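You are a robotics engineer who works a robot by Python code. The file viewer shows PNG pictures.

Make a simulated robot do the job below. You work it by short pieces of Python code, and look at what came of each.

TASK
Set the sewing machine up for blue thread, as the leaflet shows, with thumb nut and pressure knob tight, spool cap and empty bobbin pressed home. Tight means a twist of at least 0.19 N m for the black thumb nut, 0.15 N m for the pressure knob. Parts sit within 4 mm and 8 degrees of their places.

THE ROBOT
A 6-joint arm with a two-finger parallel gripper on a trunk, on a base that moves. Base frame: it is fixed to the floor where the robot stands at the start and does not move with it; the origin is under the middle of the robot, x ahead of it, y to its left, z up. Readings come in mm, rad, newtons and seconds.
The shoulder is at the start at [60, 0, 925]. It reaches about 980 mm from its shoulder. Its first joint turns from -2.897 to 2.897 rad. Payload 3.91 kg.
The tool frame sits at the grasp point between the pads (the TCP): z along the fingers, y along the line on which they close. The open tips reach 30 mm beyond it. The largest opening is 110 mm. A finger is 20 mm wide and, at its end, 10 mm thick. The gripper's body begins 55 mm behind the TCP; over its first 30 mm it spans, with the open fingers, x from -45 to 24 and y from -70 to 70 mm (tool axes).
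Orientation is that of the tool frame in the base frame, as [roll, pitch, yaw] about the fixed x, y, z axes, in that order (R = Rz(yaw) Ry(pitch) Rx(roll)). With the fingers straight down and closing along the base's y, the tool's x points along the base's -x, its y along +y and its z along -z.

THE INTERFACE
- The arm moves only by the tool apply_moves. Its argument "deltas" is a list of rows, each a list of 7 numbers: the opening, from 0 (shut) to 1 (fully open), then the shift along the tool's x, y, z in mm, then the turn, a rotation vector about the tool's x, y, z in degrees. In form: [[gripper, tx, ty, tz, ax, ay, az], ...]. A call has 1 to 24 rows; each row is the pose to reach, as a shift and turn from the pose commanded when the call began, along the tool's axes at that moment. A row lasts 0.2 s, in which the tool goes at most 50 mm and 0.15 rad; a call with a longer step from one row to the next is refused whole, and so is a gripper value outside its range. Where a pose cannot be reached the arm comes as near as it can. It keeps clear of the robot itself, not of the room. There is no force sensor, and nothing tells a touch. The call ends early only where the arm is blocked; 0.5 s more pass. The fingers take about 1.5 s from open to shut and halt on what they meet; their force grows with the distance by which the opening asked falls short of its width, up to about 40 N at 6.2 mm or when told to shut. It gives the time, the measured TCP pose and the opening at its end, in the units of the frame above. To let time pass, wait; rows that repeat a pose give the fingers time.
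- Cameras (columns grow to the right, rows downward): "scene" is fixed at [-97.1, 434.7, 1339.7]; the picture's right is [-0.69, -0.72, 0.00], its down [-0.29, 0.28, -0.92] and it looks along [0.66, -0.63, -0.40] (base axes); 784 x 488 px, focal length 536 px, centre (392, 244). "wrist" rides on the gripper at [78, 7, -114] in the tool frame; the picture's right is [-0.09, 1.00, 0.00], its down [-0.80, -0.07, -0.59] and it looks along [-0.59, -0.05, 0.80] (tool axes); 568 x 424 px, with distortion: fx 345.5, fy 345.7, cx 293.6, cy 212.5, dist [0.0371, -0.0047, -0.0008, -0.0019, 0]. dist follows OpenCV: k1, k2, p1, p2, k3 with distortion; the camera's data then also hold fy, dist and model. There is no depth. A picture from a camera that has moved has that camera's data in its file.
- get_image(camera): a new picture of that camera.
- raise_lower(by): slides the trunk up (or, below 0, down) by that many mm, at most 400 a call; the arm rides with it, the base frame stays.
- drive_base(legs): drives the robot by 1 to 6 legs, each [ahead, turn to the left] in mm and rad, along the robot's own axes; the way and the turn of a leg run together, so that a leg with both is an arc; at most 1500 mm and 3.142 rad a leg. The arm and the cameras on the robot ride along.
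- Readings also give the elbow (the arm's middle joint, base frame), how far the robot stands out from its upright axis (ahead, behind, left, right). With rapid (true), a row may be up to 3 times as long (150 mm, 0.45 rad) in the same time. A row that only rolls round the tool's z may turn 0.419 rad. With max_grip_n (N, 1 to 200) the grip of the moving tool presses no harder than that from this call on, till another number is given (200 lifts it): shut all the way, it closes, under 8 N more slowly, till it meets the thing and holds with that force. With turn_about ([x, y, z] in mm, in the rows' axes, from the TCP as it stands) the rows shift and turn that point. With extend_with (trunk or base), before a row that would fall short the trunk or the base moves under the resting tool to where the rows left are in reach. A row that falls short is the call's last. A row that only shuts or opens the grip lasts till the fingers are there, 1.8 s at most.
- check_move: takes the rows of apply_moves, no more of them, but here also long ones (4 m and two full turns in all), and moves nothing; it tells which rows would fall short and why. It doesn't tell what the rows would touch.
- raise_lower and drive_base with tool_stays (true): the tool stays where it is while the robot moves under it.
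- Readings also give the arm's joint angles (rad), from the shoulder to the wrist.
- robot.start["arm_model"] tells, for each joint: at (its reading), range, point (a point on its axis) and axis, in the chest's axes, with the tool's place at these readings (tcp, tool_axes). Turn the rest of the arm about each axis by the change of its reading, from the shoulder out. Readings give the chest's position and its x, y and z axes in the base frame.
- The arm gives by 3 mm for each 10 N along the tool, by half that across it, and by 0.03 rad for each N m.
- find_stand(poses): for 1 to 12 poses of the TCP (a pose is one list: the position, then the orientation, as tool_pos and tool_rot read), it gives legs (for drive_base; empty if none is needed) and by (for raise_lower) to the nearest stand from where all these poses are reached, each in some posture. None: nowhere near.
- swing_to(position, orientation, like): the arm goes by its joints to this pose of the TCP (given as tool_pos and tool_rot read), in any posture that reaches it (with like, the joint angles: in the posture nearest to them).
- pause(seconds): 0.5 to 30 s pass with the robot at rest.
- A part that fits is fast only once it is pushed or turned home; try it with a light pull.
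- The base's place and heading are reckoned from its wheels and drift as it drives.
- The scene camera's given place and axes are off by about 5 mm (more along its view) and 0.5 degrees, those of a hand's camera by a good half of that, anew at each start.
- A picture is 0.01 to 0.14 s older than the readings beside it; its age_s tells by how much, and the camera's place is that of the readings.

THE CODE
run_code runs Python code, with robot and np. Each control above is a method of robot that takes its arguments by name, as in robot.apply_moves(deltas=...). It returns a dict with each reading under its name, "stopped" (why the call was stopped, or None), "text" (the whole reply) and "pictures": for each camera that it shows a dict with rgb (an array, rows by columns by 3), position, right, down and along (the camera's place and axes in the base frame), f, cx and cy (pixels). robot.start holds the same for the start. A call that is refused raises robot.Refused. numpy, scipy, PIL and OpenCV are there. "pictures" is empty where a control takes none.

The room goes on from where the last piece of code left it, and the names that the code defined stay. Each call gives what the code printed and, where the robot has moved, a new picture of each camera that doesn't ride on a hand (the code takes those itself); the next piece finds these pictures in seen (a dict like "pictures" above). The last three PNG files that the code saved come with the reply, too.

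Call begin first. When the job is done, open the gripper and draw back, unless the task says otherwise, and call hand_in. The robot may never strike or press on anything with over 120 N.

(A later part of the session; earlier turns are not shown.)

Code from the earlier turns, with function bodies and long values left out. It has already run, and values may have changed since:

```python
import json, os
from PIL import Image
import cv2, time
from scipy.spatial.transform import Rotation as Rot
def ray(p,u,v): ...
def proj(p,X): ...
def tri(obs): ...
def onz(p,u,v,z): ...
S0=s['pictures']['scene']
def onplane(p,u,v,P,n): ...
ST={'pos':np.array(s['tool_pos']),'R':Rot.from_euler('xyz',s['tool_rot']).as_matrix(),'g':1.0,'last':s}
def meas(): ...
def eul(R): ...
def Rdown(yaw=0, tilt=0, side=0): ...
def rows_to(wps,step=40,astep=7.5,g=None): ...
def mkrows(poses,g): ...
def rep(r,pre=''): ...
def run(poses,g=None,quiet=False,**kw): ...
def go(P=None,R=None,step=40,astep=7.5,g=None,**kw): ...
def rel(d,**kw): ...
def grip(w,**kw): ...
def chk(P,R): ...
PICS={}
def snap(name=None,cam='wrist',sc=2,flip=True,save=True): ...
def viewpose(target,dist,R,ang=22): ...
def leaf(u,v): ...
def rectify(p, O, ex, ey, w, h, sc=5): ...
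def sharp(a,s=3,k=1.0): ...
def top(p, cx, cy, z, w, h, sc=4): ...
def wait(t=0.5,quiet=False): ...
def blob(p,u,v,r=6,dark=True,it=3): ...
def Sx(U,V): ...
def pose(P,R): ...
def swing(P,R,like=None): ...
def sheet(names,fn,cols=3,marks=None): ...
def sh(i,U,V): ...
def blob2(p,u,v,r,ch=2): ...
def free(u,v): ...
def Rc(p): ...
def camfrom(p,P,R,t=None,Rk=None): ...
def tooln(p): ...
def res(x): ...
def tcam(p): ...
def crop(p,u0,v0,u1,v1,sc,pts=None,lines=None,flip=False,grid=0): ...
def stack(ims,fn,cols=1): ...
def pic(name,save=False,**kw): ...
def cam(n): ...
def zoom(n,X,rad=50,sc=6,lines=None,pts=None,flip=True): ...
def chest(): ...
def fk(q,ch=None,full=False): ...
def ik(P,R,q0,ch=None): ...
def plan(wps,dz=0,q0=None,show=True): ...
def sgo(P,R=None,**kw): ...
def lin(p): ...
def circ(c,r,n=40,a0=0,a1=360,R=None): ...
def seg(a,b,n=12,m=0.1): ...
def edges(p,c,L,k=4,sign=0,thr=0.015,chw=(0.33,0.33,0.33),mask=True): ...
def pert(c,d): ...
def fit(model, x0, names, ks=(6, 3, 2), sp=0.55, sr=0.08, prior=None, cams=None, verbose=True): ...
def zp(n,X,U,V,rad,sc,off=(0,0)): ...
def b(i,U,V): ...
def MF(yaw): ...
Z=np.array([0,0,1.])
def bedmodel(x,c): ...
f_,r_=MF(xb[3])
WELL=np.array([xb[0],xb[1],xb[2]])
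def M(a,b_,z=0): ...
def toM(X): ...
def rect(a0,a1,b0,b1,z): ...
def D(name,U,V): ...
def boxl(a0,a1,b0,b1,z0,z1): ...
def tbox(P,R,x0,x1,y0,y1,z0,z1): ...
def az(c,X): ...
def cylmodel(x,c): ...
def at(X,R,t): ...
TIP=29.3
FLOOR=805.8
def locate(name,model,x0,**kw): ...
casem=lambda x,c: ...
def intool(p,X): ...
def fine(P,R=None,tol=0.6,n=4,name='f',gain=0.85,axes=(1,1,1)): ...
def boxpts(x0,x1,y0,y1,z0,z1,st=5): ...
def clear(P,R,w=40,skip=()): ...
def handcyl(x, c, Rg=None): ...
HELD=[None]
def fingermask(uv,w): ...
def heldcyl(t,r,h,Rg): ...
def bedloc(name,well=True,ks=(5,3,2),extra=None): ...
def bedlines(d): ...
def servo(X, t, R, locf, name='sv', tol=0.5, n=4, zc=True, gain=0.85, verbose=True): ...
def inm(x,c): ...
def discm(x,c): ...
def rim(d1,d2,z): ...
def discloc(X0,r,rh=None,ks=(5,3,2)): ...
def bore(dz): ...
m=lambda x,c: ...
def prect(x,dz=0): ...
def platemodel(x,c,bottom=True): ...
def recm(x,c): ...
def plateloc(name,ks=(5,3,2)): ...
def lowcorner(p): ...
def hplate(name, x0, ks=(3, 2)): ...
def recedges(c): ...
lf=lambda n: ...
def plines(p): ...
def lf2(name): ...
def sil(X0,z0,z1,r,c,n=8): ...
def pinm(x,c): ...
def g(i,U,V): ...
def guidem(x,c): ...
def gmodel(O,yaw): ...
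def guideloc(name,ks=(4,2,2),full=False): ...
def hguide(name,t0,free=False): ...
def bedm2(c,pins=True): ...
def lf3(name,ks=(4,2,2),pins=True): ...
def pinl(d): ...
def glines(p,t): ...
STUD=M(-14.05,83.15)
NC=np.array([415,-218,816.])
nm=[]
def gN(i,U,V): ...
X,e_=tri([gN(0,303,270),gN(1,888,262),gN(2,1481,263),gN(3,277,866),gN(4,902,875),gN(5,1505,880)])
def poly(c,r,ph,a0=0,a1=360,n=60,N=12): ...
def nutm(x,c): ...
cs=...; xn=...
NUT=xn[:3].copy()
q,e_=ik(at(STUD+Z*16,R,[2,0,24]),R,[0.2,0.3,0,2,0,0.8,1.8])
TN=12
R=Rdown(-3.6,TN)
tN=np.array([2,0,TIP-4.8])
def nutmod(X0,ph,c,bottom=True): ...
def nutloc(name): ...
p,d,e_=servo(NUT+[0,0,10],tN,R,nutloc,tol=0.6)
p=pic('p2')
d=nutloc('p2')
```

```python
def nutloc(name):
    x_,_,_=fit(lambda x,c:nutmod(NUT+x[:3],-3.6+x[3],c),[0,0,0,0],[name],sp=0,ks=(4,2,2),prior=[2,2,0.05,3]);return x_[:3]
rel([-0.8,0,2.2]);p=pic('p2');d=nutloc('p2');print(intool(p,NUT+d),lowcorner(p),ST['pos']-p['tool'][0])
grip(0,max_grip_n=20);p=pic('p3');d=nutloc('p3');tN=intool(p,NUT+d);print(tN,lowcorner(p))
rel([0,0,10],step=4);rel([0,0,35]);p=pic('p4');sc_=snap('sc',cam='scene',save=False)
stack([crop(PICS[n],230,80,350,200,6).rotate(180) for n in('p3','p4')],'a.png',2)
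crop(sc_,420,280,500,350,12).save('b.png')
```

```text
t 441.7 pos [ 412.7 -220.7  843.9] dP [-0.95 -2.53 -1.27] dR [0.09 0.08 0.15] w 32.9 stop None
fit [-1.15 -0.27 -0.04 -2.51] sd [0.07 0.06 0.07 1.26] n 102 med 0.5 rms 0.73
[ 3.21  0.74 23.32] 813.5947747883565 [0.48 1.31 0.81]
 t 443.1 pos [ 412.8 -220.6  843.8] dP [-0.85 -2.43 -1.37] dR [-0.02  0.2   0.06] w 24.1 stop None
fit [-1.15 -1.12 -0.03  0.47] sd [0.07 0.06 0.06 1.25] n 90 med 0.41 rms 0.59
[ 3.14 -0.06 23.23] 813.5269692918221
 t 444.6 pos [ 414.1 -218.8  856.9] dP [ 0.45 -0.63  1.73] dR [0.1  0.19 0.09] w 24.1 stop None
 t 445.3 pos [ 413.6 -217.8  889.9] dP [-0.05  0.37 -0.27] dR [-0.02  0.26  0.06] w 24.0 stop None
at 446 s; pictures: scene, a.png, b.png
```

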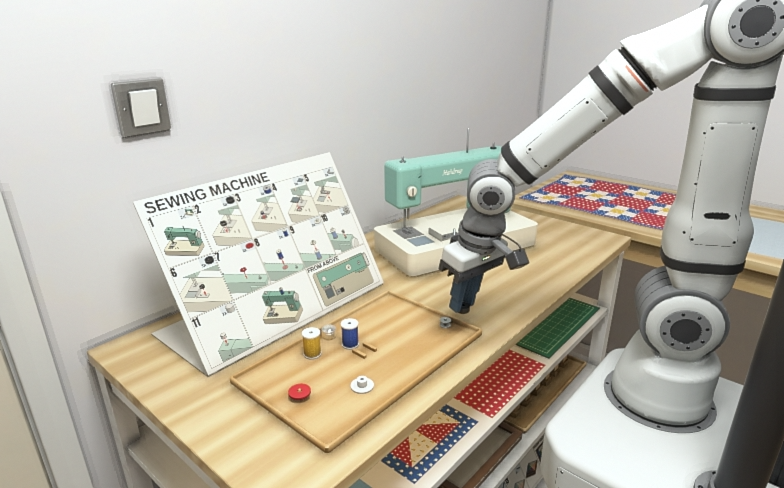

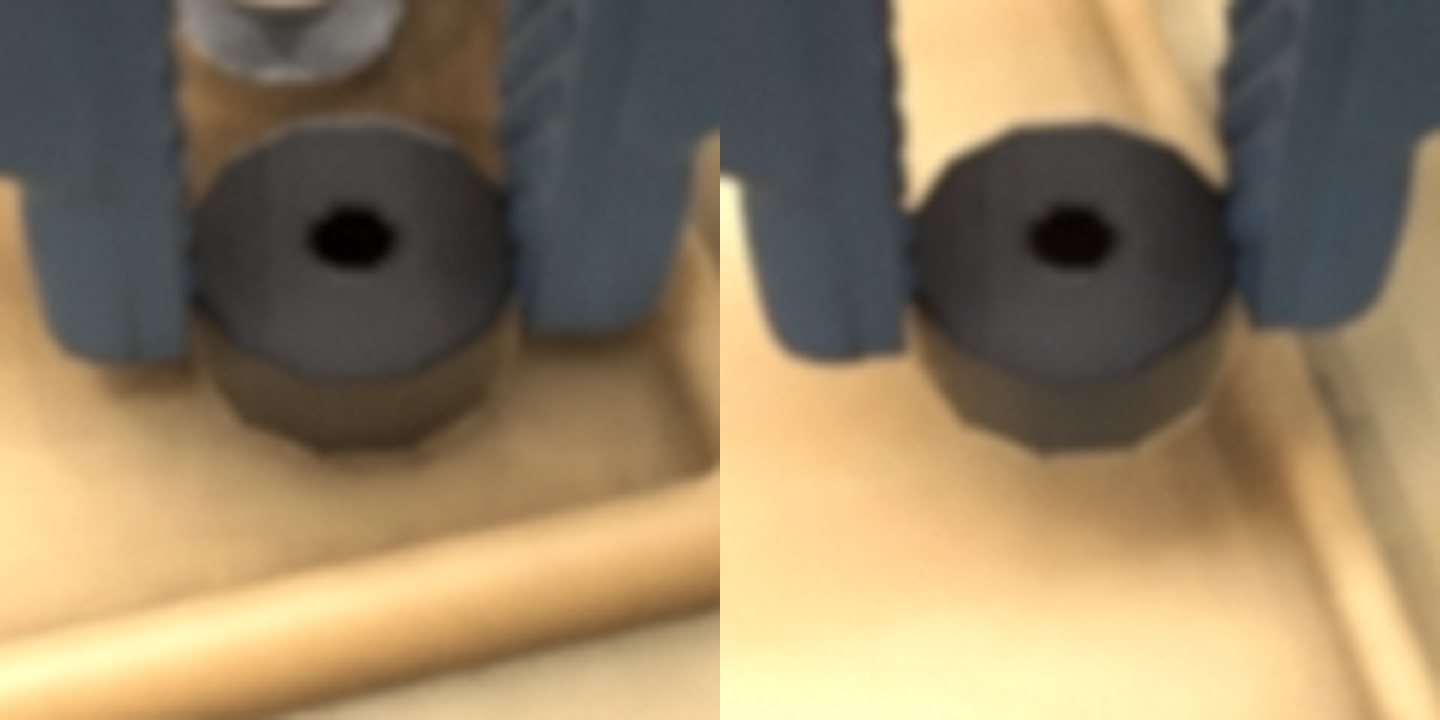

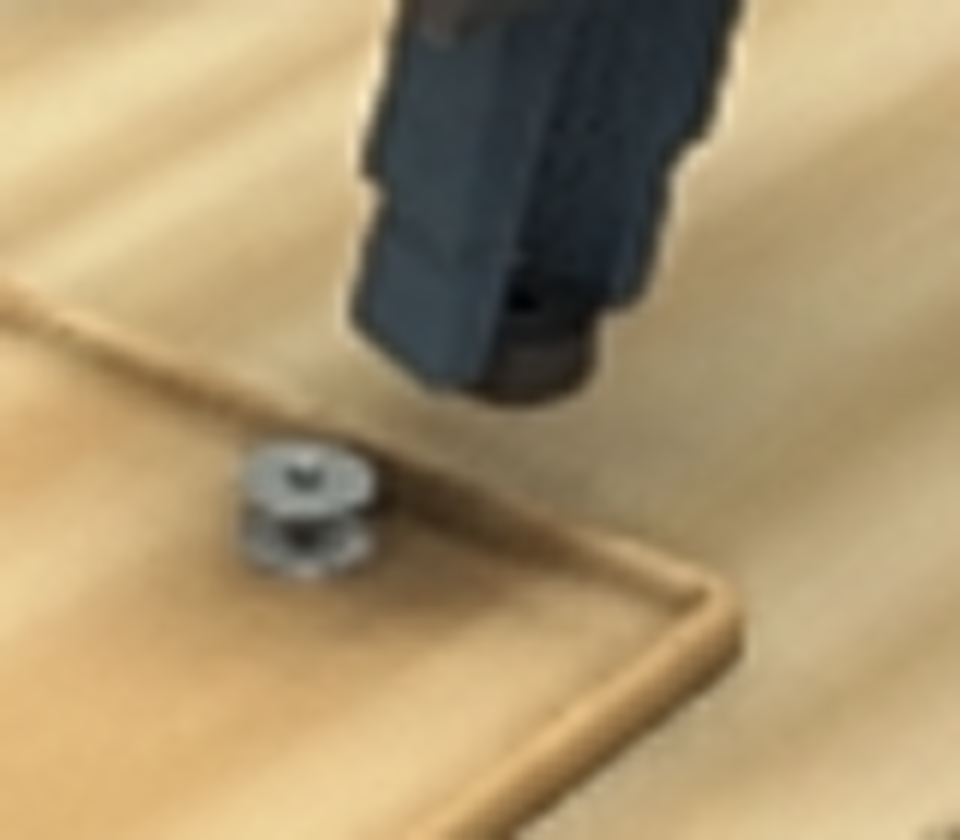

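```python
RN=Rdown(-14.23,TN);Rl=Rdown(0,TN)
def hnut(name,t0,zs=0.05):
    h=HELD[0];HELD[0]=None
    cw=camfrom(PICS[name],np.zeros(3),Rl);O=Rl@t0
    x_,_,_=fit(lambda x,c:nutmod(O+x[:3],x[3],c),np.zeros(4),[name],sp=0,cams=[cw],ks=(3,2,2),prior=[2,2,zs,3],verbose=False);HELD[0]=h
    return Rl.T@(O+x_[:3]),x_[3]
print(hnut('p4',tN),hnut('p4',tN,3))
rel([0,0,60]);sgo([540,-380,955],RN,step=30);sgo(at(STUD-f_*40+Z*60,RN,tN),step=30);sgo(at(STUD+Z*45,RN,tN),step=15)
HELD[0]=heldcyl(tN,12.7,15,RN)
def studm(c): return [(L,{'k':2}) for L in sil(STUD,WELL[2]+5,WELL[2]+15,3.1,c,10)]
def lf4(name,ks=(4,2,2)):
    x_,_,_=fit(lambda x,c:[(L+x,o) for L,o in bedm2(c,False)],[-0.4,0.4,0.2],[name],sp=0,ks=ks,prior=[1.2,1.2,0.5]);return x_
p=pic('w1');d=lf4('w1');print(hnut('w1',tN),hnut('w1',tN,3))
def nlines(p,t): P,R_=p['tool'];return [circ(P+R_@t,3.45),circ(P+R_@t-Z*15,3.45)]
crop(p,200,30,500,230,4,lines=[proj(p['cam'],L) for L in bedlines(d)[1:]+[circ(STUD+d+Z*3,3.1),circ(STUD+d+Z*18,3.1)]+nlines(p,tN)]).rotate(180).save('a.png')
```

```text
(array([ 2.67, -0.02, 24.26]), np.float64(-0.37131125685978944)) (array([ 1.47, -0.09, 26.67]), np.float64(0.19899649534970787))
 t 446.6 pos [ 413.  -219.7  951.6] dP [-0.65 -1.53  1.43] dR [-0.02  0.26  0.06] w 24.0 stop None
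 t 448.5 pos [ 539.6 -380.2  954. ] dP [-0.4 -0.2 -1. ] dR [-0.12 -0.12  0.14] w 24.0 stop None
 t 449.7 pos [ 606.8 -447.7  941.9] dP [ 0.64 -0.1  -0.04] dR [-0.12 -0.12  0.14] w 24.0 stop None
 t 450.7 pos [ 645.8 -458.1  926.6] dP [ 0.87 -0.67 -0.34] dR [-0.12 -0.12  0.14] w 24.0 stop None
fit [0.   0.33 0.6 ] sd [0.16 0.08 0.23] n 97 med 0.15 rms 0.19
(array([ 3.25,  0.06, 23.3 ]), np.float64(-0.8978371444420155)) (array([ 1.52,  0.05, 26.49]), np.float64(-0.6341073055012321))
at 451 s; pictures: scene, a.png
```

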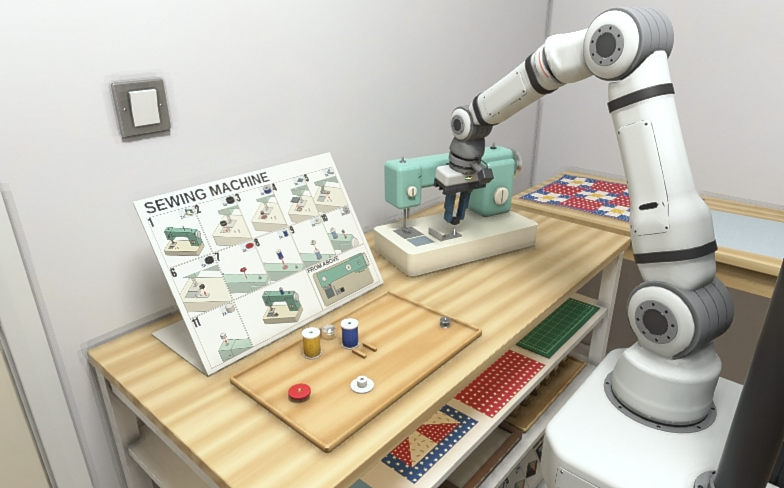

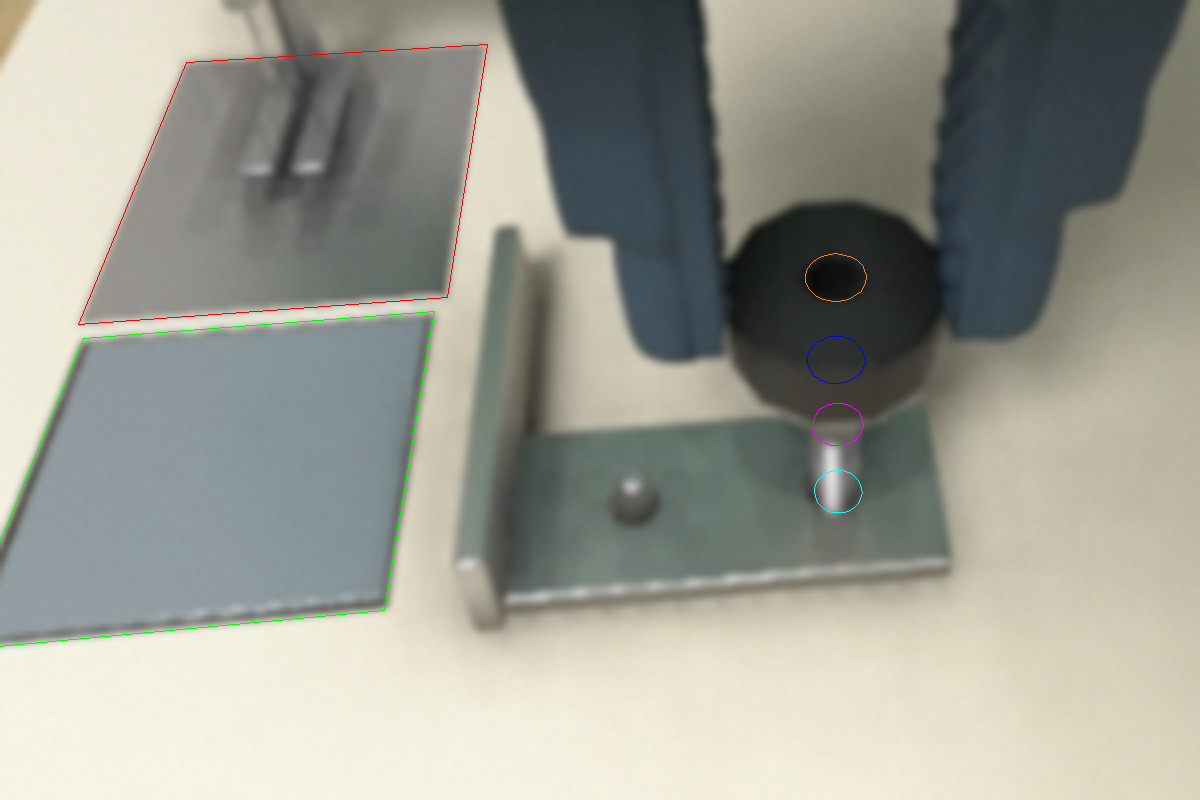

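```python
tN=np.array([3.2,0.03,23.3]);ST_=STUD-r_*0.25
rel([0,0,-8],step=4)
p,d,e_=servo(ST_+Z*36,tN,RN,lf4,tol=0.3,n=5,gain=0.7)
def zstate(name='w3'):
    p=pic(name);d=lf4q(name);X=p['tool'][0]+p['tool'][1]@tN-d;return p,X
def lf4q(name):
    x_,_,_=fit(lambda x,c:[(L+x,o) for L,o in bedm2(c,False)],[-0.4,0.4,0.2],[name],sp=0,ks=(4,2),prior=[1.2,1.2,0.5],verbose=False);return x_
X=p['tool'][0]+p['tool'][1]@tN-d;off0=ST['pos']+RN@tN-X;print('off0',off0)
for i in range(6):
    rel([0,0,-2],quiet=True);p,X=zstate();lag=ST['pos']+RN@tN-X-off0;print(toM(X)-toM(ST_),'lag',lag,hnut('w3',tN,0.5)[0])
    if lag[2]<-1.8:break
crop(p,200,60,400,220,5).rotate(180).save('a.png')
```

```text
t 451.8 pos [ 645.  -456.7  918.3] dP [ 0.07  0.73 -0.64] dR [-0.12 -0.12  0.14] w 24.0 stop None
fit [-0.55  0.78  0.38] sd [0.16 0.08 0.21] n 95 med 0.13 rms 0.2
  err [-0.76 -0.35 -0.47]
fit [-1.22  0.22  0.64] sd [0.16 0.08 0.22] n 95 med 0.16 rms 0.21
  err [-0.28  0.4   0.03]
fit [-1.22  0.22  0.68] sd [0.16 0.08 0.22] n 95 med 0.16 rms 0.21
  err [-0.29  0.4   0.02]
fit [-0.43  0.3   0.38] sd [0.16 0.08 0.22] n 94 med 0.2 rms 0.23
  err [ 0.1  -0.44 -0.33]
fit [-0.57 -0.49 -0.11] sd [0.16 0.08 0.21] n 95 med 0.13 rms 0.19
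  err [-0.44  0.25 -0.12]
fit [-0.79 -0.46  0.1 ] sd [0.15 0.08 0.21] n 95 med 0.15 rms 0.19
  err [-0.66  0.23  0.1 ]
off0 [-1.91  0.26  0.41]
[ 0.27  0.94 34.72] lag [ 0.63  0.75 -0.81] [ 1.38 -0.04 26.7 ]
[ 0.03  0.86 32.92] lag [ 0.84  0.62 -1.02] [ 1.67  0.08 26.26]
[ 0.08  0.49 30.36] lag [ 0.7   0.26 -0.45] [ 1.65  0.07 26.28]
[ 0.25  0.35 28.1 ] lag [ 0.5   0.17 -0.19] [ 1.65  0.04 26.3 ]
[ 0.35  0.21 25.76] lag [0.37 0.06 0.14] [ 1.63  0.03 26.35]
[ 0.48 -0.2  23.16] lag [ 0.14 -0.3   0.74] [ 2.16 -0.13 26.45]
at 463 s; pictures: scene, a.png
```

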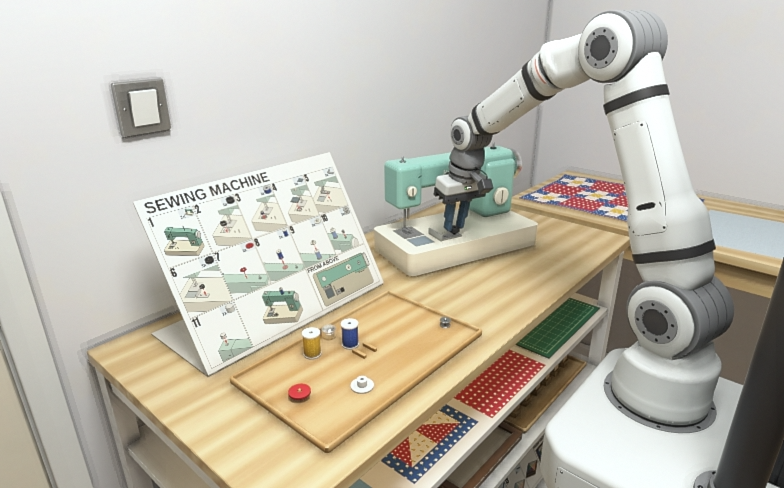

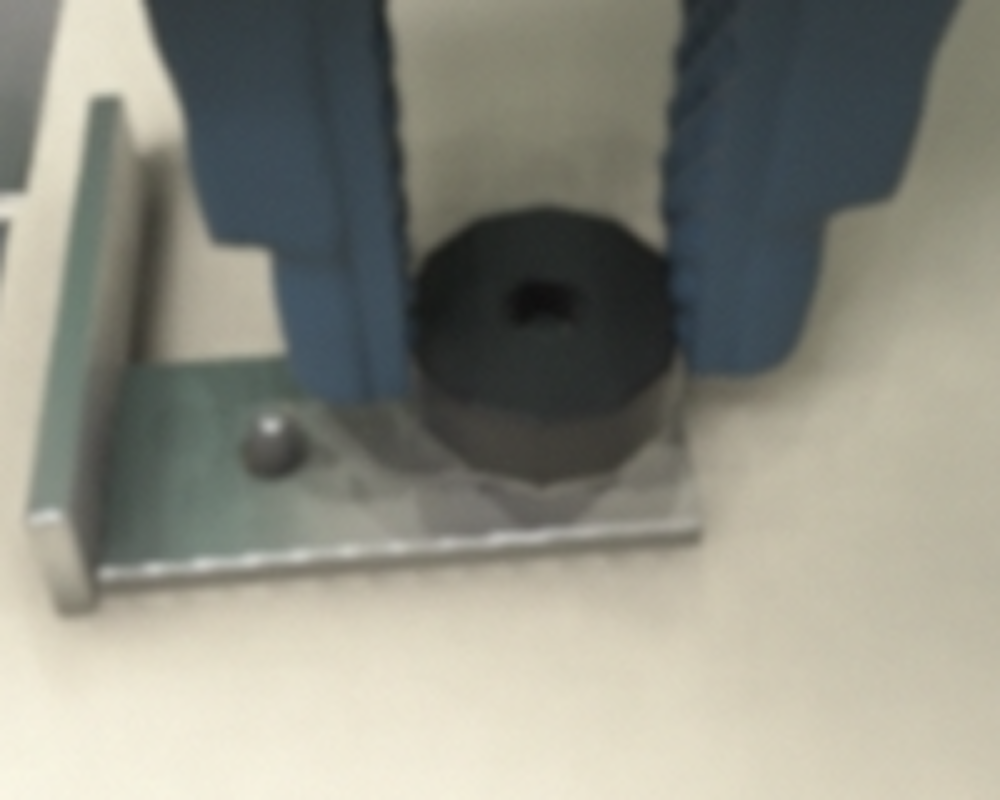

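```python
print(ST['last']['text'])
def nutang(name,t0):
    h=HELD[0];HELD[0]=None;best=None
    cw=camfrom(PICS[name],np.zeros(3),Rl);O=Rl@t0
    for a0 in (-10,0,10):
        m=lambda x,c:nutmod(O+x[:3],x[3],c)
        x_,_,_=fit(m,[0,0,0,a0],[name],sp=0,cams=[cw],ks=(3,2),prior=[2,2,0.05,30],verbose=False)
        E=[(np.abs(((proj(cw,L[[a[0] for a in ed]])-np.array([a[1] for a in ed]))*np.array([a[2] for a in ed])).sum(1))) for L,o in m(x_,cw) for ed in [edges(PICS[name],cw,L,**{**o,'k':2})] if ed]
        sc=np.mean(np.minimum(np.concatenate(E),1))
        if best is None or sc<best[0]:best=(sc,x_)
    HELD[0]=h
    return Rl.T@(O+best[1][:3]),round((best[1][3]+15)%30-15,1),round(best[0],2)
print(nutang('w1',tN),nutang('sv',tN),nutang('w3',tN))
fs=sorted([f for f in os.listdir('pics') if f.endswith('wrist.png')])[-7:]
stack([Image.open('pics/'+f).crop((240,90,340,190)).resize((400,400),Image.BICUBIC).rotate(180).point(lambda v:int(255*(v/255)**0.6)) for f in fs],'a.png',4)
```

```text
t: 463.3
tool_pos: [644.0, -457.2, 905.0]
tool_rot: [3.14, 0.209, 2.897]
width: 23.3
joint angles: [0.279, 0.335, 0.0, 1.852, -0.019, 0.745, 0.084]
elbow: [283.9, -390.3, 1289.0]
trunk travel left (down, up): [-347.0, 263.0]
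robot x, y, heading: [60.7, -367.5, 0.104]
stands out: [608.0, 260.0, 263.0, 263.0]
chest position: [59.5, -365.8, 923.8]
chest axes: [[0.9947, 0.1025, -0.0004], [-0.1025, 0.9947, -0.0002], [0.0003, 0.0002, 1.0]]
(array([ 3.21,  0.06, 23.39]), np.float64(-1.0), np.float64(0.55)) (array([ 2.87,  0.18, 23.82]), np.float64(-0.2), np.float64(0.57)) (array([ 3.58,  0.  , 23.62]), np.float64(9.7), np.float64(0.6))
at 463 s; pictures: a.png
```

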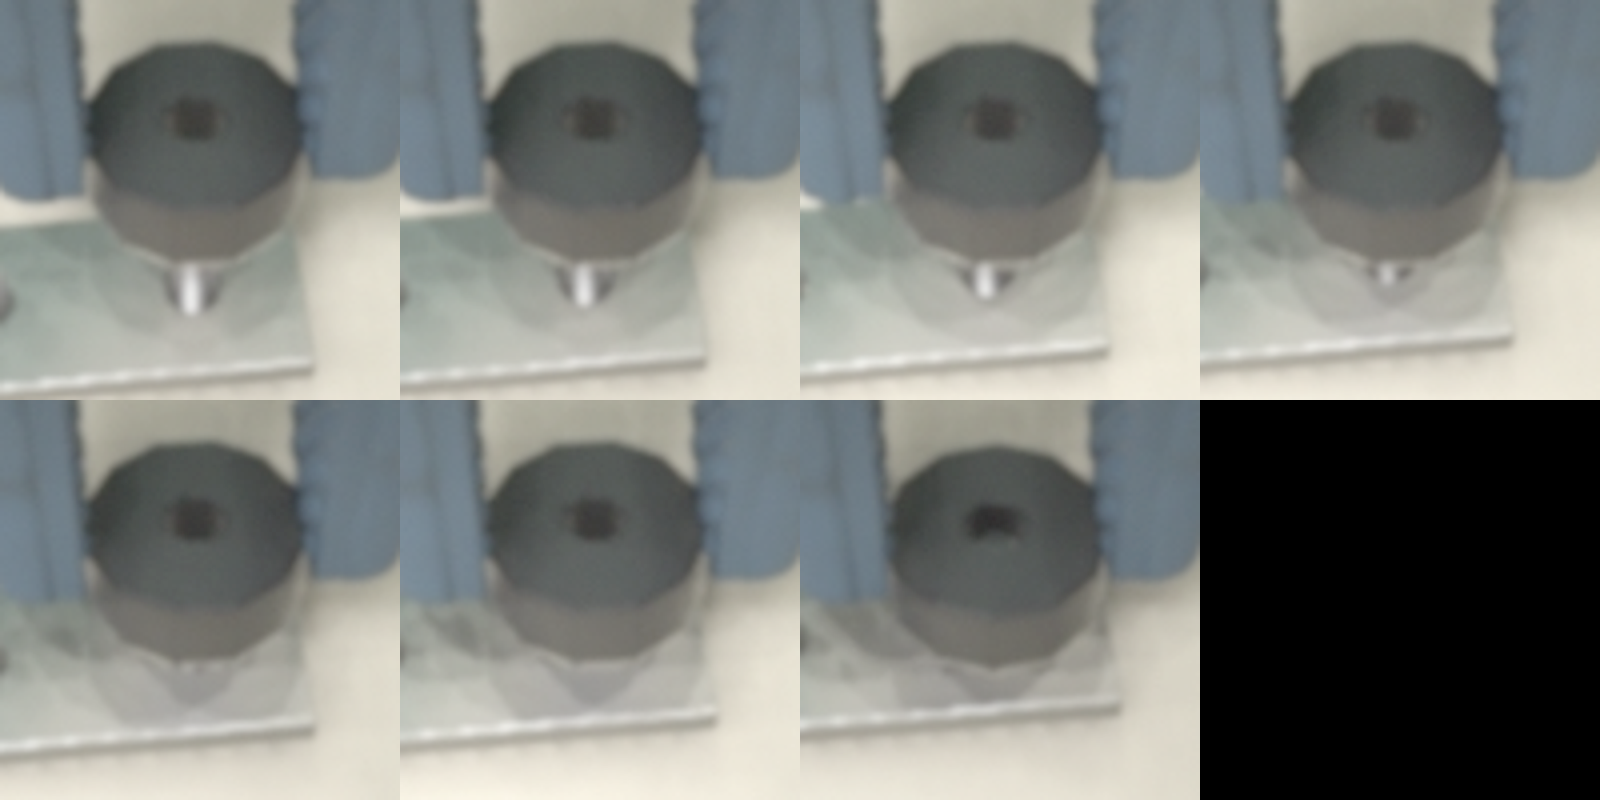

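```python
def arc(t,dyaw,dz=0,astep=4,g=None,**kw):
    P0,R0=ST['pos'].copy(),ST['R'].copy();C_=P0+R0@t;n=int(np.ceil(abs(dyaw)/astep));poses=[]
    for i in range(1,n+1):
        R_=Rot.from_euler('z',dyaw*i/n,degrees=True).as_matrix()@R0;poses.append((C_+Z*dz*i/n-R_@t,R_))
    return run(poses,g,quiet=True,**kw)
def yawof(R): return np.degrees(np.arctan2(-R[0,1],R[1,1]))
def nstate(name='w3',t=None):
    p=pic(name);t1,a,sc=nutang(name,tN if t is None else t)
    P,R_=p['tool'];print('yaw cmd %.1f lag %.2f'%(yawof(ST['R'])+14.23,yawof(R_)-yawof(ST['R'])),'w',p['w'],'nut in hand',t1,a,sc,'top',toM(P+R_@t1)-toM(STUD),'cmd-true',ST['pos']-P,'q7',p['q'][6]);return p
ims=[]
def nim(p): return crop(p,225,85,355,205,3).rotate(180).point(lambda v:int(255*(v/255)**0.7))
rel([0.6,0,-1],quiet=True);p=nstate();ims.append(nim(p))
for k in range(3):
    arc(tN,-15,-0.1,astep=3);p=nstate();ims.append(nim(p))
stack(ims,'a.png',4)
```

```text
yaw cmd 0.0 lag 0.09 w 23.3 nut in hand [ 3.63 -0.01 23.57] 9.7 0.61 top [-1.1   0.12 22.77] cmd-true [0.14 0.22 0.19] q7 0.082
yaw cmd -15.0 lag 0.14 w 23.3 nut in hand [ 4.16 -0.17 23.12] 10.0 0.57 top [-1.18 -0.52 23.21] cmd-true [-0.48 -0.18 -0.02] q7 0.424
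yaw cmd -30.0 lag -0.07 w 23.3 nut in hand [ 4.13 -0.04 23.13] 7.0 0.58 top [-1.34 -0.82 22.99] cmd-true [-0.16 -0.23  0.1 ] q7 0.75
yaw cmd -45.0 lag 0.07 w 23.3 nut in hand [ 3.87 -0.13 23.25] 10.5 0.57 top [-0.56 -1.01 23.27] cmd-true [-0.77 -0.36 -0.34] q7 1.052
at 470 s; pictures: scene, a.png
```

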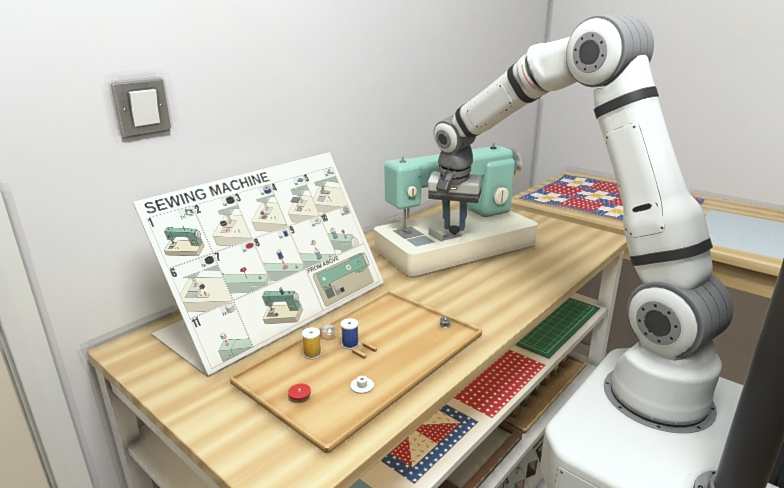

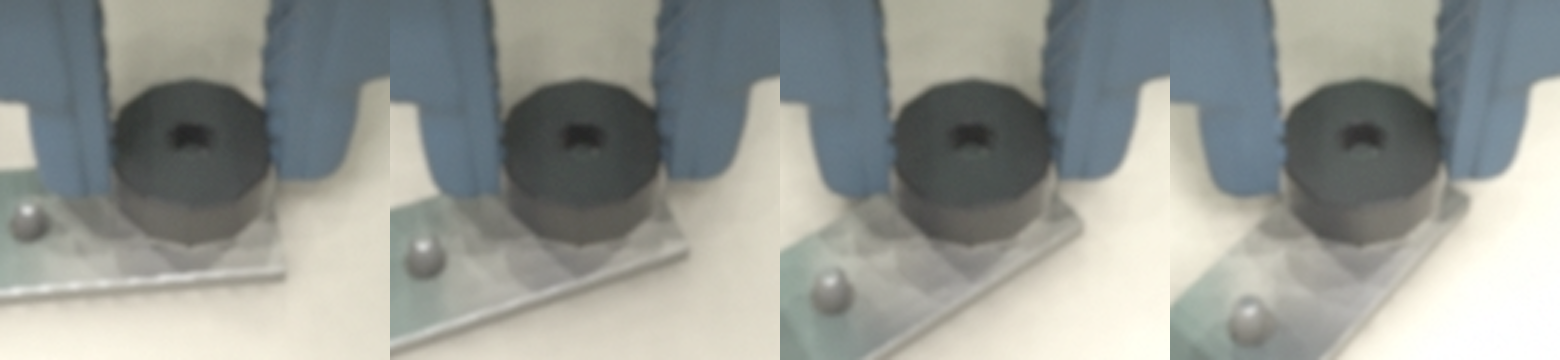

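```python
grip(32);ims=[];p=nstate();ims.append(nim(p))
arc(tN,45,0,astep=6);p=nstate();ims.append(nim(p));print(lf4q('w3'))
arc(tN,45,0,astep=6);p=nstate();ims.append(nim(p))
stack(ims,'a.png',4)
```

```text
t 470.2 pos [ 644.3 -456.9  904.1] dP [-0.83 -0.71 -0.94] dR [0.   0.04 0.  ] w 32.4 stop None
yaw cmd -45.0 lag 0.03 w 32.4 nut in hand [ 3.23  0.75 23.31] 10.5 0.45 top [-0.34  0.14 22.17] cmd-true [0.38 0.7  0.83] q7 1.052
yaw cmd 0.0 lag 0.11 w 32.4 nut in hand [ 3.7   1.08 23.29] -8.0 0.62 top [-1.62 -0.19 22.57] cmd-true [0.69 0.81 0.35] q7 0.087
[-1.64  0.19 -0.02]
yaw cmd 45.0 lag -0.29 w 32.4 nut in hand [ 3.03  0.48 23.34] 7.5 0.49 top [ 0.46  0.35 21.7 ] cmd-true [-1.    1.05  1.31] q7 -0.895
at 476 s; pictures: scene, a.png
```

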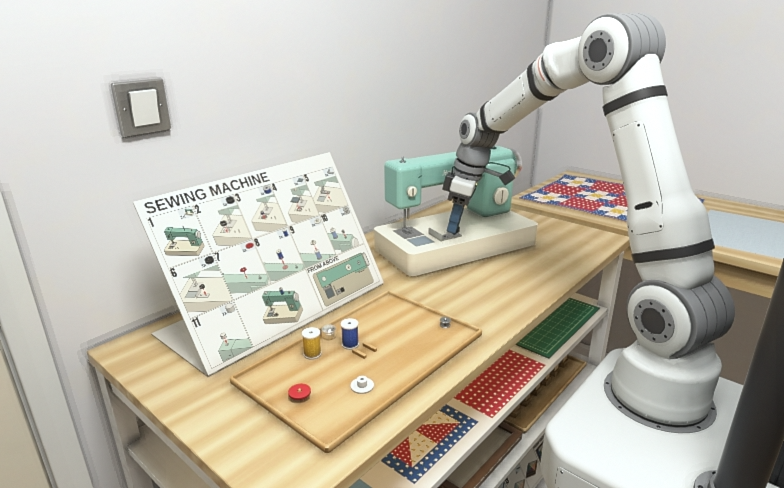

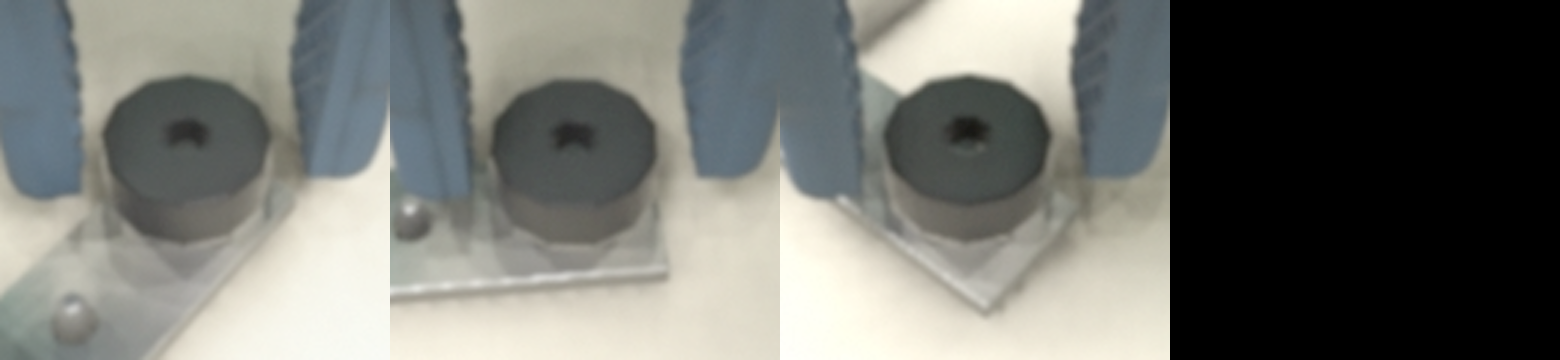

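```python
HELD[0]=None
TOT=[45]
def nheight(name,z0):
    # height of the nut's top, its axis being the stud's
    p=PICS[name];t1,a,sc=nutang(name,tN);P,R_=p['tool'];X=P+R_@t1;o=p['cam']['position'];d=X-o
    s_=((STUD[:2]+[-0.6,0.3]-o[:2])@d[:2])/(d[:2]@d[:2]);return (o+d*s_)[2]-WELL[2],t1,a
def ns(name='w3'):
    p=pic(name);h,t1,a=nheight(name,20);P,R_=p['tool'];lag=yawof(R_)-yawof(ST['R'])
    print('  yaw %.1f lag %.2f w %.1f inhand'%(yawof(ST['R'])+14.23,lag,p['w']),t1,'ang',a,'h %.1f'%h,'tip %.1f'%(lowcorner(p)-WELL[2]),'cmd-true',ST['pos']-P);return p,lag,a,h,t1
def stroke(force=25,dz=-0.3):
    p,lag,a0,h,t1=ns()
    if abs(t1[1])>0.6: rel(ST['R'][:,1]*t1[1]*0.7,quiet=True)
    grip(0,max_grip_n=force,quiet=True);p,lag0,a0,h,t1=ns();ims=[nim(p)]
    for k in range(4):
        arc(tN,-22.5,dz/4,astep=4);p,lag,a,h,t1=ns();ims.append(nim(p))
        slip=(a-a0+15)%30-15
        if lag>0.45 or abs(slip)>5:
            print('resists',lag,slip);stack(ims,'a.png',5);return True
        TOT[0]+=22.5
    grip(32,quiet=True);arc(tN,90,0,astep=6);stack(ims,'a.png',5);return False
for i in range(2):
    print('stroke',i,TOT)
    if stroke():break
```

```text
stroke 0 [45]
  yaw 45.0 lag -0.31 w 32.4 inhand [ 3.01  0.45 23.35] ang 9.6 h 22.4 tip 14.4 cmd-true [-1.    1.01  1.25]
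  yaw 45.0 lag 0.22 w 23.3 inhand [ 3.04  0.23 23.33] ang 7.2 h 22.5 tip 15.5 cmd-true [0.11 0.59 0.2 ]
  yaw 22.5 lag 0.33 w 23.3 inhand [ 2.9  -0.1  23.38] ang 9.4 h 23.6 tip 16.5 cmd-true [ 0.46 -0.68 -0.88]
  yaw 0.0 lag 0.05 w 23.3 inhand [ 2.77 -0.13 23.46] ang 9.9 h 23.3 tip 16.0 cmd-true [ 0.21 -0.19 -0.45]
  yaw -22.5 lag 0.11 w 23.3 inhand [ 3.11  0.02 23.33] ang 7.9 h 22.0 tip 15.8 cmd-true [ 0.15 -1.13 -0.32]
  yaw -45.0 lag 0.13 w 23.3 inhand [ 2.74 -0.14 23.47] ang 10.6 h 22.7 tip 15.9 cmd-true [-0.45 -0.99 -0.45]
stroke 1 [135.0]
  yaw 45.0 lag 0.15 w 32.1 inhand [ 3.19  0.49 23.31] ang 9.6 h 22.4 tip 15.2 cmd-true [-0.09  0.25  0.23]
  yaw 45.0 lag 0.17 w 23.3 inhand [ 2.95 -0.17 23.39] ang 3.0 h 22.5 tip 14.6 cmd-true [-0.38 -0.14  0.89]
  yaw 22.5 lag 0.23 w 23.3 inhand [ 2.92 -0.09 23.42] ang 9.6 h 22.9 tip 15.5 cmd-true [ 0.06 -0.32 -0.12]
resists 0.2278094436857554 6.600000000000001
at 494 s; pictures: scene, a.png
```

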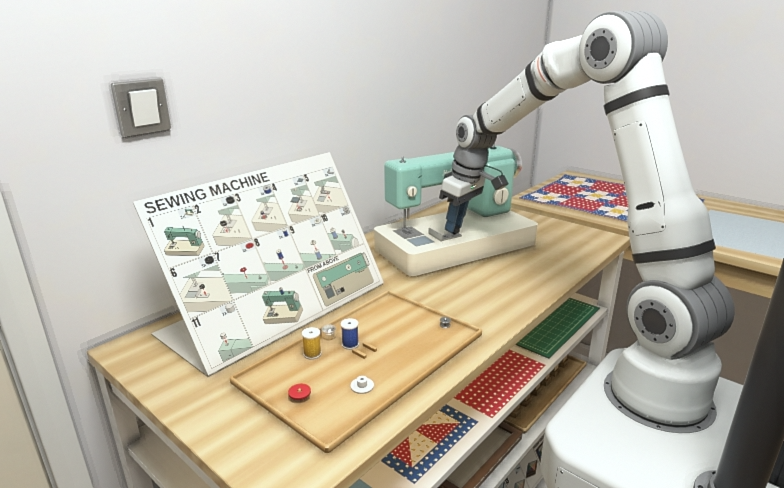

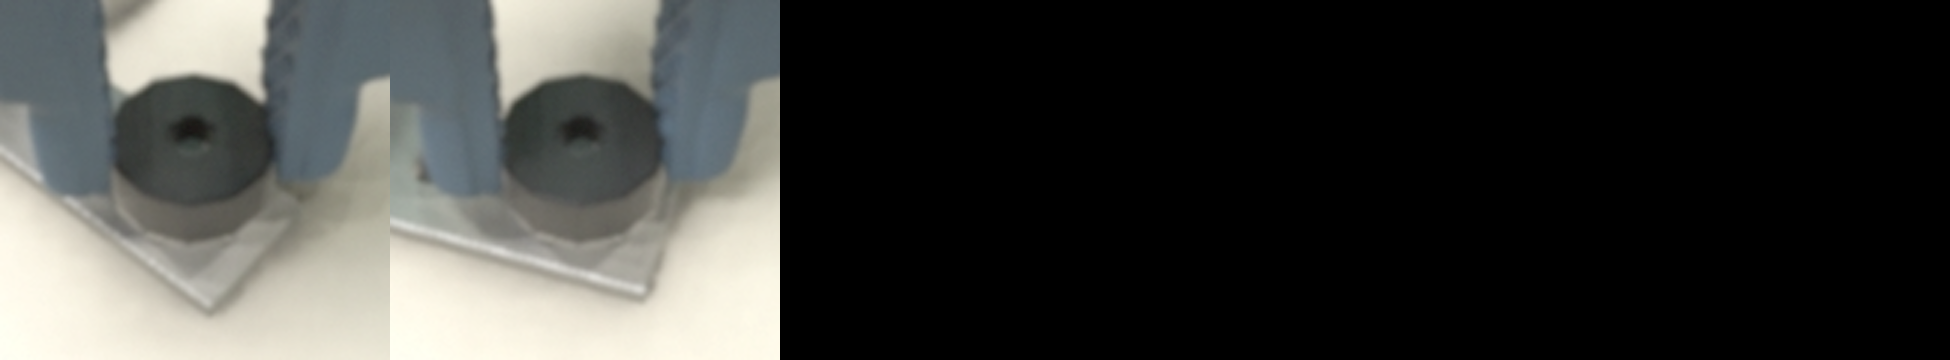

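```python
def nutang(name,t0,N=12):
    cw=camfrom(PICS[name],np.zeros(3),Rl);O=Rl@t0
    def m(x,c):
        X0=O+x;a=az(c,X0)
        return [(circ(X0,12.4,70,a+115,a+245),{}),(circ(X0-Z*10.55,12.4,60,a-52,a+52),{'thr':0.004}),(circ(X0,12.4,60,a-60,a+60),{'chw':(0.5,0,0),'thr':0.001,'k':2})]
    x_,_,_=fit(m,np.zeros(3),[name],sp=0,cams=[cw],ks=(4,3),prior=[2,2,0.02],verbose=False)
    A=[];B=[];X0=O+x_
    for j,(L,o) in enumerate(m(x_,cw)[:2]):
        for i,uv,N_ in edges(PICS[name],cw,L,**{**o,'k':2.5}):
            W=onz(cw,*uv,L[0,2]);th=np.arctan2(W[1]-X0[1],W[0]-X0[0]);r=np.hypot(*(W-X0)[:2])
            row=np.zeros(8);row[0]=np.cos(N*th);row[1]=np.sin(N*th);row[2+3*j:5+3*j]=[1,np.cos(th),np.sin(th)];A.append(row);B.append(r)
    co=np.linalg.lstsq(np.array(A),np.array(B),rcond=None)[0]
    ang=np.degrees(np.arctan2(co[1],co[0]))/N+15
    return Rl.T@X0,round((ang+15)%30-15,1),round(np.hypot(co[0],co[1]),2)
print([nutang(n,tN) for n in('p4','w1','sv','w3')])
def turnrest(y_end=-45,dzs=-0.08,seg_=22.5):
    p,lag0,a0,h,t1=ns();ims=[nim(p)]
    while yawof(ST['R'])+14.23>y_end+1:
        arc(tN,-seg_,dzs,astep=4);p,lag,a,h,t1=ns();ims.append(nim(p))
        slip=(a-a0+15)%30-15
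        if lag>0.5 or abs(slip)>4.5:
            print('resists',lag,slip);stack(ims,'a.png',5);return True
        TOT[0]+=seg_
    stack(ims,'a.png',5);return False
def back():
    grip(32,quiet=True);arc(tN,45-(yawof(ST['R'])+14.23),0,astep=6)
    p,lag,a0,h,t1=ns()
    dz=np.clip(max(h-7.3,10.6)-(lowcorner(p)-WELL[2]),-0.8,0.5)
    rel(ST['R'][:,1]*t1[1]*0.6+Z*dz*0.7,quiet=True)
    grip(0,max_grip_n=25,quiet=True)
TOT[0]+=22.5
for i in range(3):
    print('stroke',TOT)
    if turnrest():break
    back()
```

```text
[(array([ 3.06,  0.03, 23.35]), np.float64(-0.3), np.float64(0.17)), (array([ 3.24,  0.16, 23.3 ]), np.float64(-0.5), np.float64(0.15)), (array([ 3.23,  0.05, 23.31]), np.float64(0.3), np.float64(0.14)), (array([ 2.91, -0.32, 23.37]), np.float64(8.0), np.float64(0.13))]
stroke [157.5]
  yaw 22.5 lag 0.23 w 23.3 inhand [ 2.94 -0.28 23.37] ang 8.1 h 22.9 tip 15.5 cmd-true [ 0.06 -0.32 -0.12]
  yaw 0.0 lag -0.06 w 23.3 inhand [ 3.06 -0.24 23.34] ang 8.5 h 21.8 tip 14.5 cmd-true [-0.23 -0.82  0.79]
  yaw -22.5 lag -0.19 w 23.3 inhand [ 3.4   0.04 23.26] ang 9.2 h 23.3 tip 15.1 cmd-true [-1.17  0.16  0.07]
  yaw -45.0 lag 0.01 w 23.3 inhand [ 3.06  0.01 23.34] ang 8.4 h 21.3 tip 14.3 cmd-true [-0.63 -0.75  0.8 ]
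  yaw 45.0 lag 0.17 w 32.3 inhand [ 4.42  0.05 23.05] ang 7.2 h 22.5 tip 15.6 cmd-true [-0.96 -0.23 -0.51]
stroke [225.0]
  yaw 45.0 lag 0.07 w 23.1 inhand [ 3.56  0.28 23.22] ang 12.1 h 22.4 tip 15.5 cmd-true [-0.51  1.05 -0.66]
  yaw 22.5 lag -0.01 w 23.1 inhand [ 3.34 -0.13 23.27] ang 7.6 h 21.7 tip 14.6 cmd-true [ 0.11 -0.67  0.19]
  yaw 0.0 lag -0.14 w 23.1 inhand [ 3.24 -0.41 23.3 ] ang 7.0 h 23.1 tip 15.7 cmd-true [-0.14 -0.2  -1.04]
resists -0.1428498158923368 -5.1
at 512 s; pictures: scene, a.png
```

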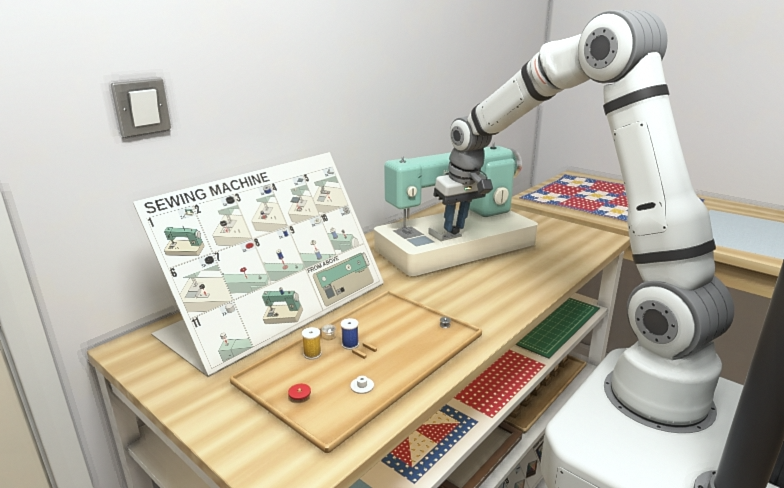

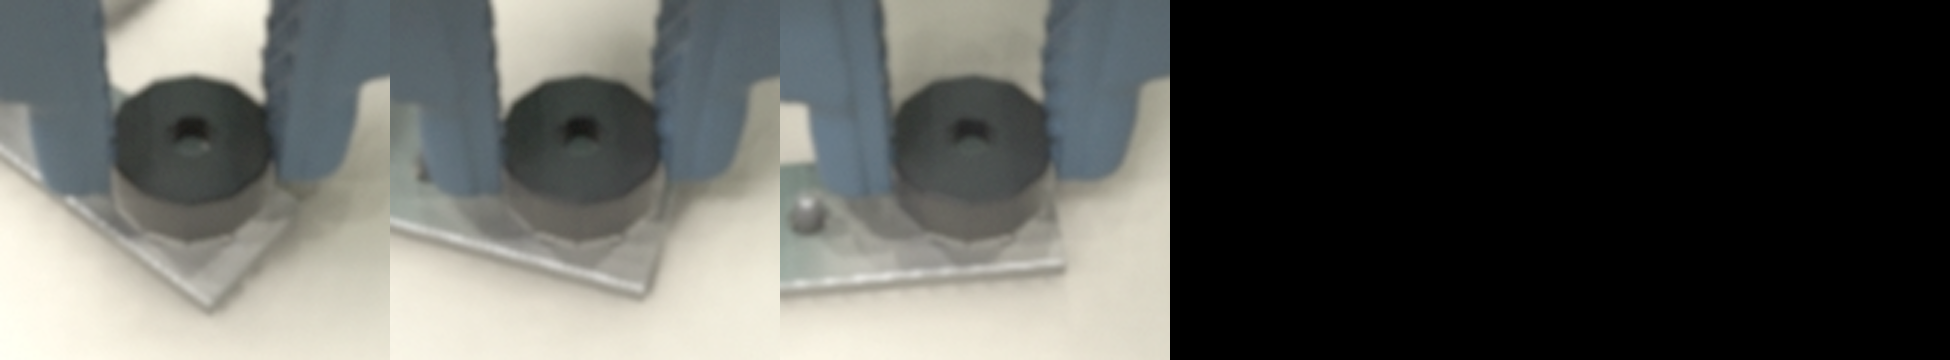

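```python
def ns(name='w3',pr=True):
    p=pic(name);h,t1,a=nheight(name,20);P,R_=p['tool'];lag=yawof(R_)-yawof(ST['R'])
    p['line']='  yaw %.1f lag %.2f w %.1f inhand %s ang %.1f h %.1f tip %.1f cmd-true %s'%(yawof(ST['R'])+14.23,lag,p['w'],t1,a,h,lowcorner(p)-WELL[2],ST['pos']-P)
    if pr:print(p['line'])
    return p,lag,a,h,t1
AREF=[8.0]
def turnrest(y_end=-45,dzs=-0.04,seg_=15):
    ims=[];log=[]
    while yawof(ST['R'])+14.23>y_end+1:
        arc(tN,-seg_,dzs,astep=4);p,lag,a,h,t1=ns(pr=False);ims.append(nim(p));log.append((lag,a,h))
        slip=(a-AREF[0]+15)%30-15
        if lag>0.5 or abs(slip)>6.5:
            print('resists',p['line']);print(np.array(log).T);stack(ims,'a.png',3);return True
        TOT[0]+=seg_
    L=np.array(log);print('lag',L[:,0],'ang',L[:,1],'h %.1f'%L[:,2].mean());AREF[0]=np.median(L[:,1]);stack(ims,'a.png',3);return False
TOT[0]=270
for i in range(4):
    print('stroke',TOT)
    if turnrest():break
    back()
```

```text
stroke [270]
lag [ 0.16 -0.14  0.02] ang [10.1 10.6  8.2] h 22.2
  yaw 45.0 lag 0.21 w 31.9 inhand [ 3.17  0.03 23.3 ] ang 7.8 h 21.4 tip 14.0 cmd-true [-0.71  0.85  0.6 ]
stroke [315]
lag [ 0.24  0.    0.27  0.   -0.03  0.24] ang [ 8.2  8.1  8.8 10.1 10.8  8.9] h 22.4
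  yaw 45.0 lag -0.19 w 32.2 inhand [ 2.9   0.24 23.36] ang 9.8 h 20.6 tip 14.0 cmd-true [0.77 0.27 0.45]
stroke [405]
lag [-0.01  0.31  0.11  0.21 -0.17 -0.09] ang [ 8.3 11.3  8.9 10.1 11.   9.9] h 21.7
  yaw 45.0 lag -0.05 w 32.6 inhand [ 2.13  0.32 23.52] ang 7.6 h 20.6 tip 13.3 cmd-true [0.54 1.17 0.43]
stroke [495]
lag [ 0.14  0.11 -0.04  0.19  0.3   0.33] ang [ 8.2  9.1  7.7  9.4 11.2  8.3] h 21.6
  yaw 45.0 lag -0.06 w 32.2 inhand [ 2.03 -0.27 23.54] ang 8.2 h 21.2 tip 14.5 cmd-true [ 1.66  0.6  -1.06]
at 572 s; pictures: scene, a.png
```

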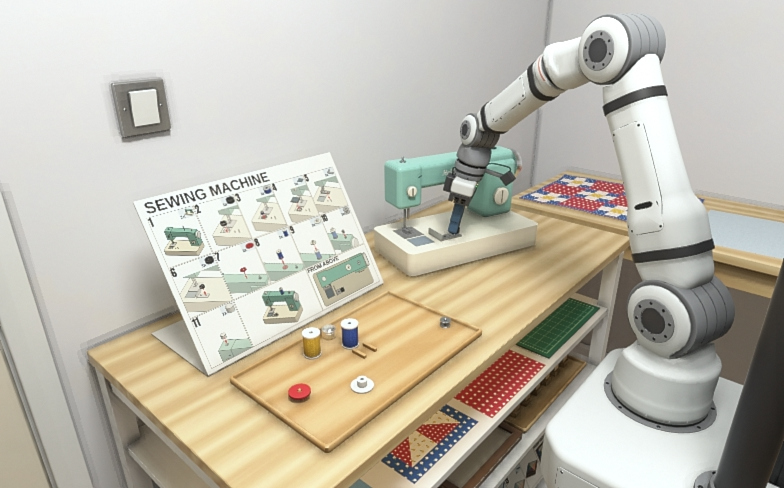

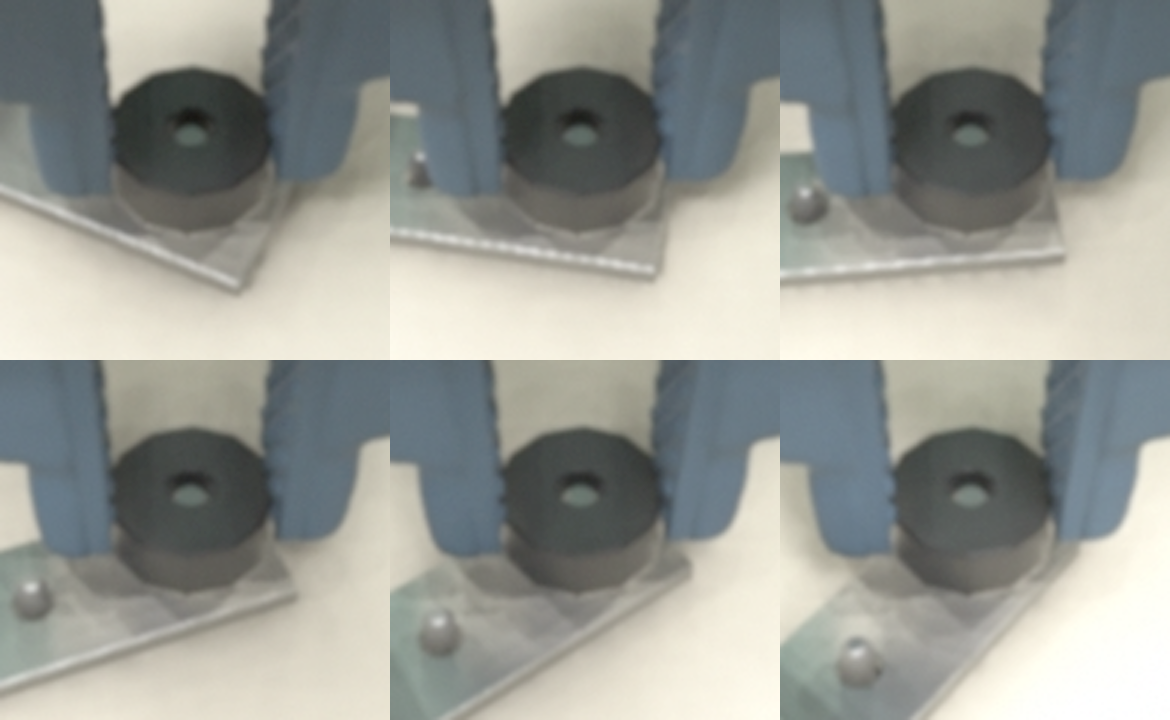

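```python
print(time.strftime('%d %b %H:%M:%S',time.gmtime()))
CEN=STUD+[-0.6,0.3,0]
def back(force=25):
    grip(32,quiet=True);arc(tN,45-(yawof(ST['R'])+14.23),0,astep=6)
    h=max(18.4,22.9-TOT[0]/360)
    go(at(CEN+Z*h,ST['R'],tN),quiet=True)
    p,lag,a0,h,t1=ns()
    grip(0,max_grip_n=force,quiet=True)
back()
for i in range(5):
    print('stroke',TOT)
    if turnrest():break
    back()
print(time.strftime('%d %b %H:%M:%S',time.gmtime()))
```

```text
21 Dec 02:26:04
  yaw 45.0 lag -0.06 w 32.2 inhand [ 2.61  0.23 23.41] ang 6.9 h 20.3 tip 13.9 cmd-true [0.77 1.22 0.14]
stroke [585]
lag [ 0.15  0.09  0.17  0.12 -0.05  0.22] ang [ 7.   9.   7.8 10.5 10.9  8.7] h 21.1
  yaw 45.0 lag 0.04 w 32.1 inhand [ 1.95  0.01 23.56] ang 7.3 h 21.4 tip 14.6 cmd-true [ 1.34  1.19 -0.95]
stroke [675]
lag [0.17 0.04 0.12 0.31 0.36 0.09] ang [ 7.3  6.4  8.5 10.2  9.4  8.2] h 20.5
  yaw 45.0 lag -0.05 w 32.1 inhand [ 2.86  0.05 23.36] ang 7.1 h 20.6 tip 14.6 cmd-true [ 1.14  0.99 -1.17]
stroke [765]
lag [ 0.01  0.19  0.43 -0.05  0.27 -0.04] ang [6.5 7.6 9.4 9.6 9.6 9.4] h 20.7
  yaw 45.0 lag 0.09 w 32.5 inhand [ 2.74  1.42 23.39] ang 9.5 h 19.0 tip 14.5 cmd-true [ 1.9   2.27 -1.31]
stroke [855]
lag [0.12 0.33 0.43 0.2  0.1  0.48] ang [4.8 6.8 7.9 9.  8.5 7.3] h 20.2
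  yaw 45.0 lag -0.01 w 32.1 inhand [ 1.46  0.32 23.66] ang 8.8 h 19.6 tip 13.5 cmd-true [ 2.36  1.29 -0.54]
stroke [945]
resists   yaw -15.0 lag -0.20 w 23.2 inhand [ 1.66 -0.27 23.61] ang -12.3 h 18.7 tip 13.5 cmd-true [ 2.78 -1.67 -0.66]
[[  0.25   0.14   0.29  -0.2 ]
 [  6.1    8.7    3.2  -12.3 ]
 [ 20.45  19.39  19.33  18.7 ]]
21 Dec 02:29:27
at 646 s; pictures: scene, a.png
```

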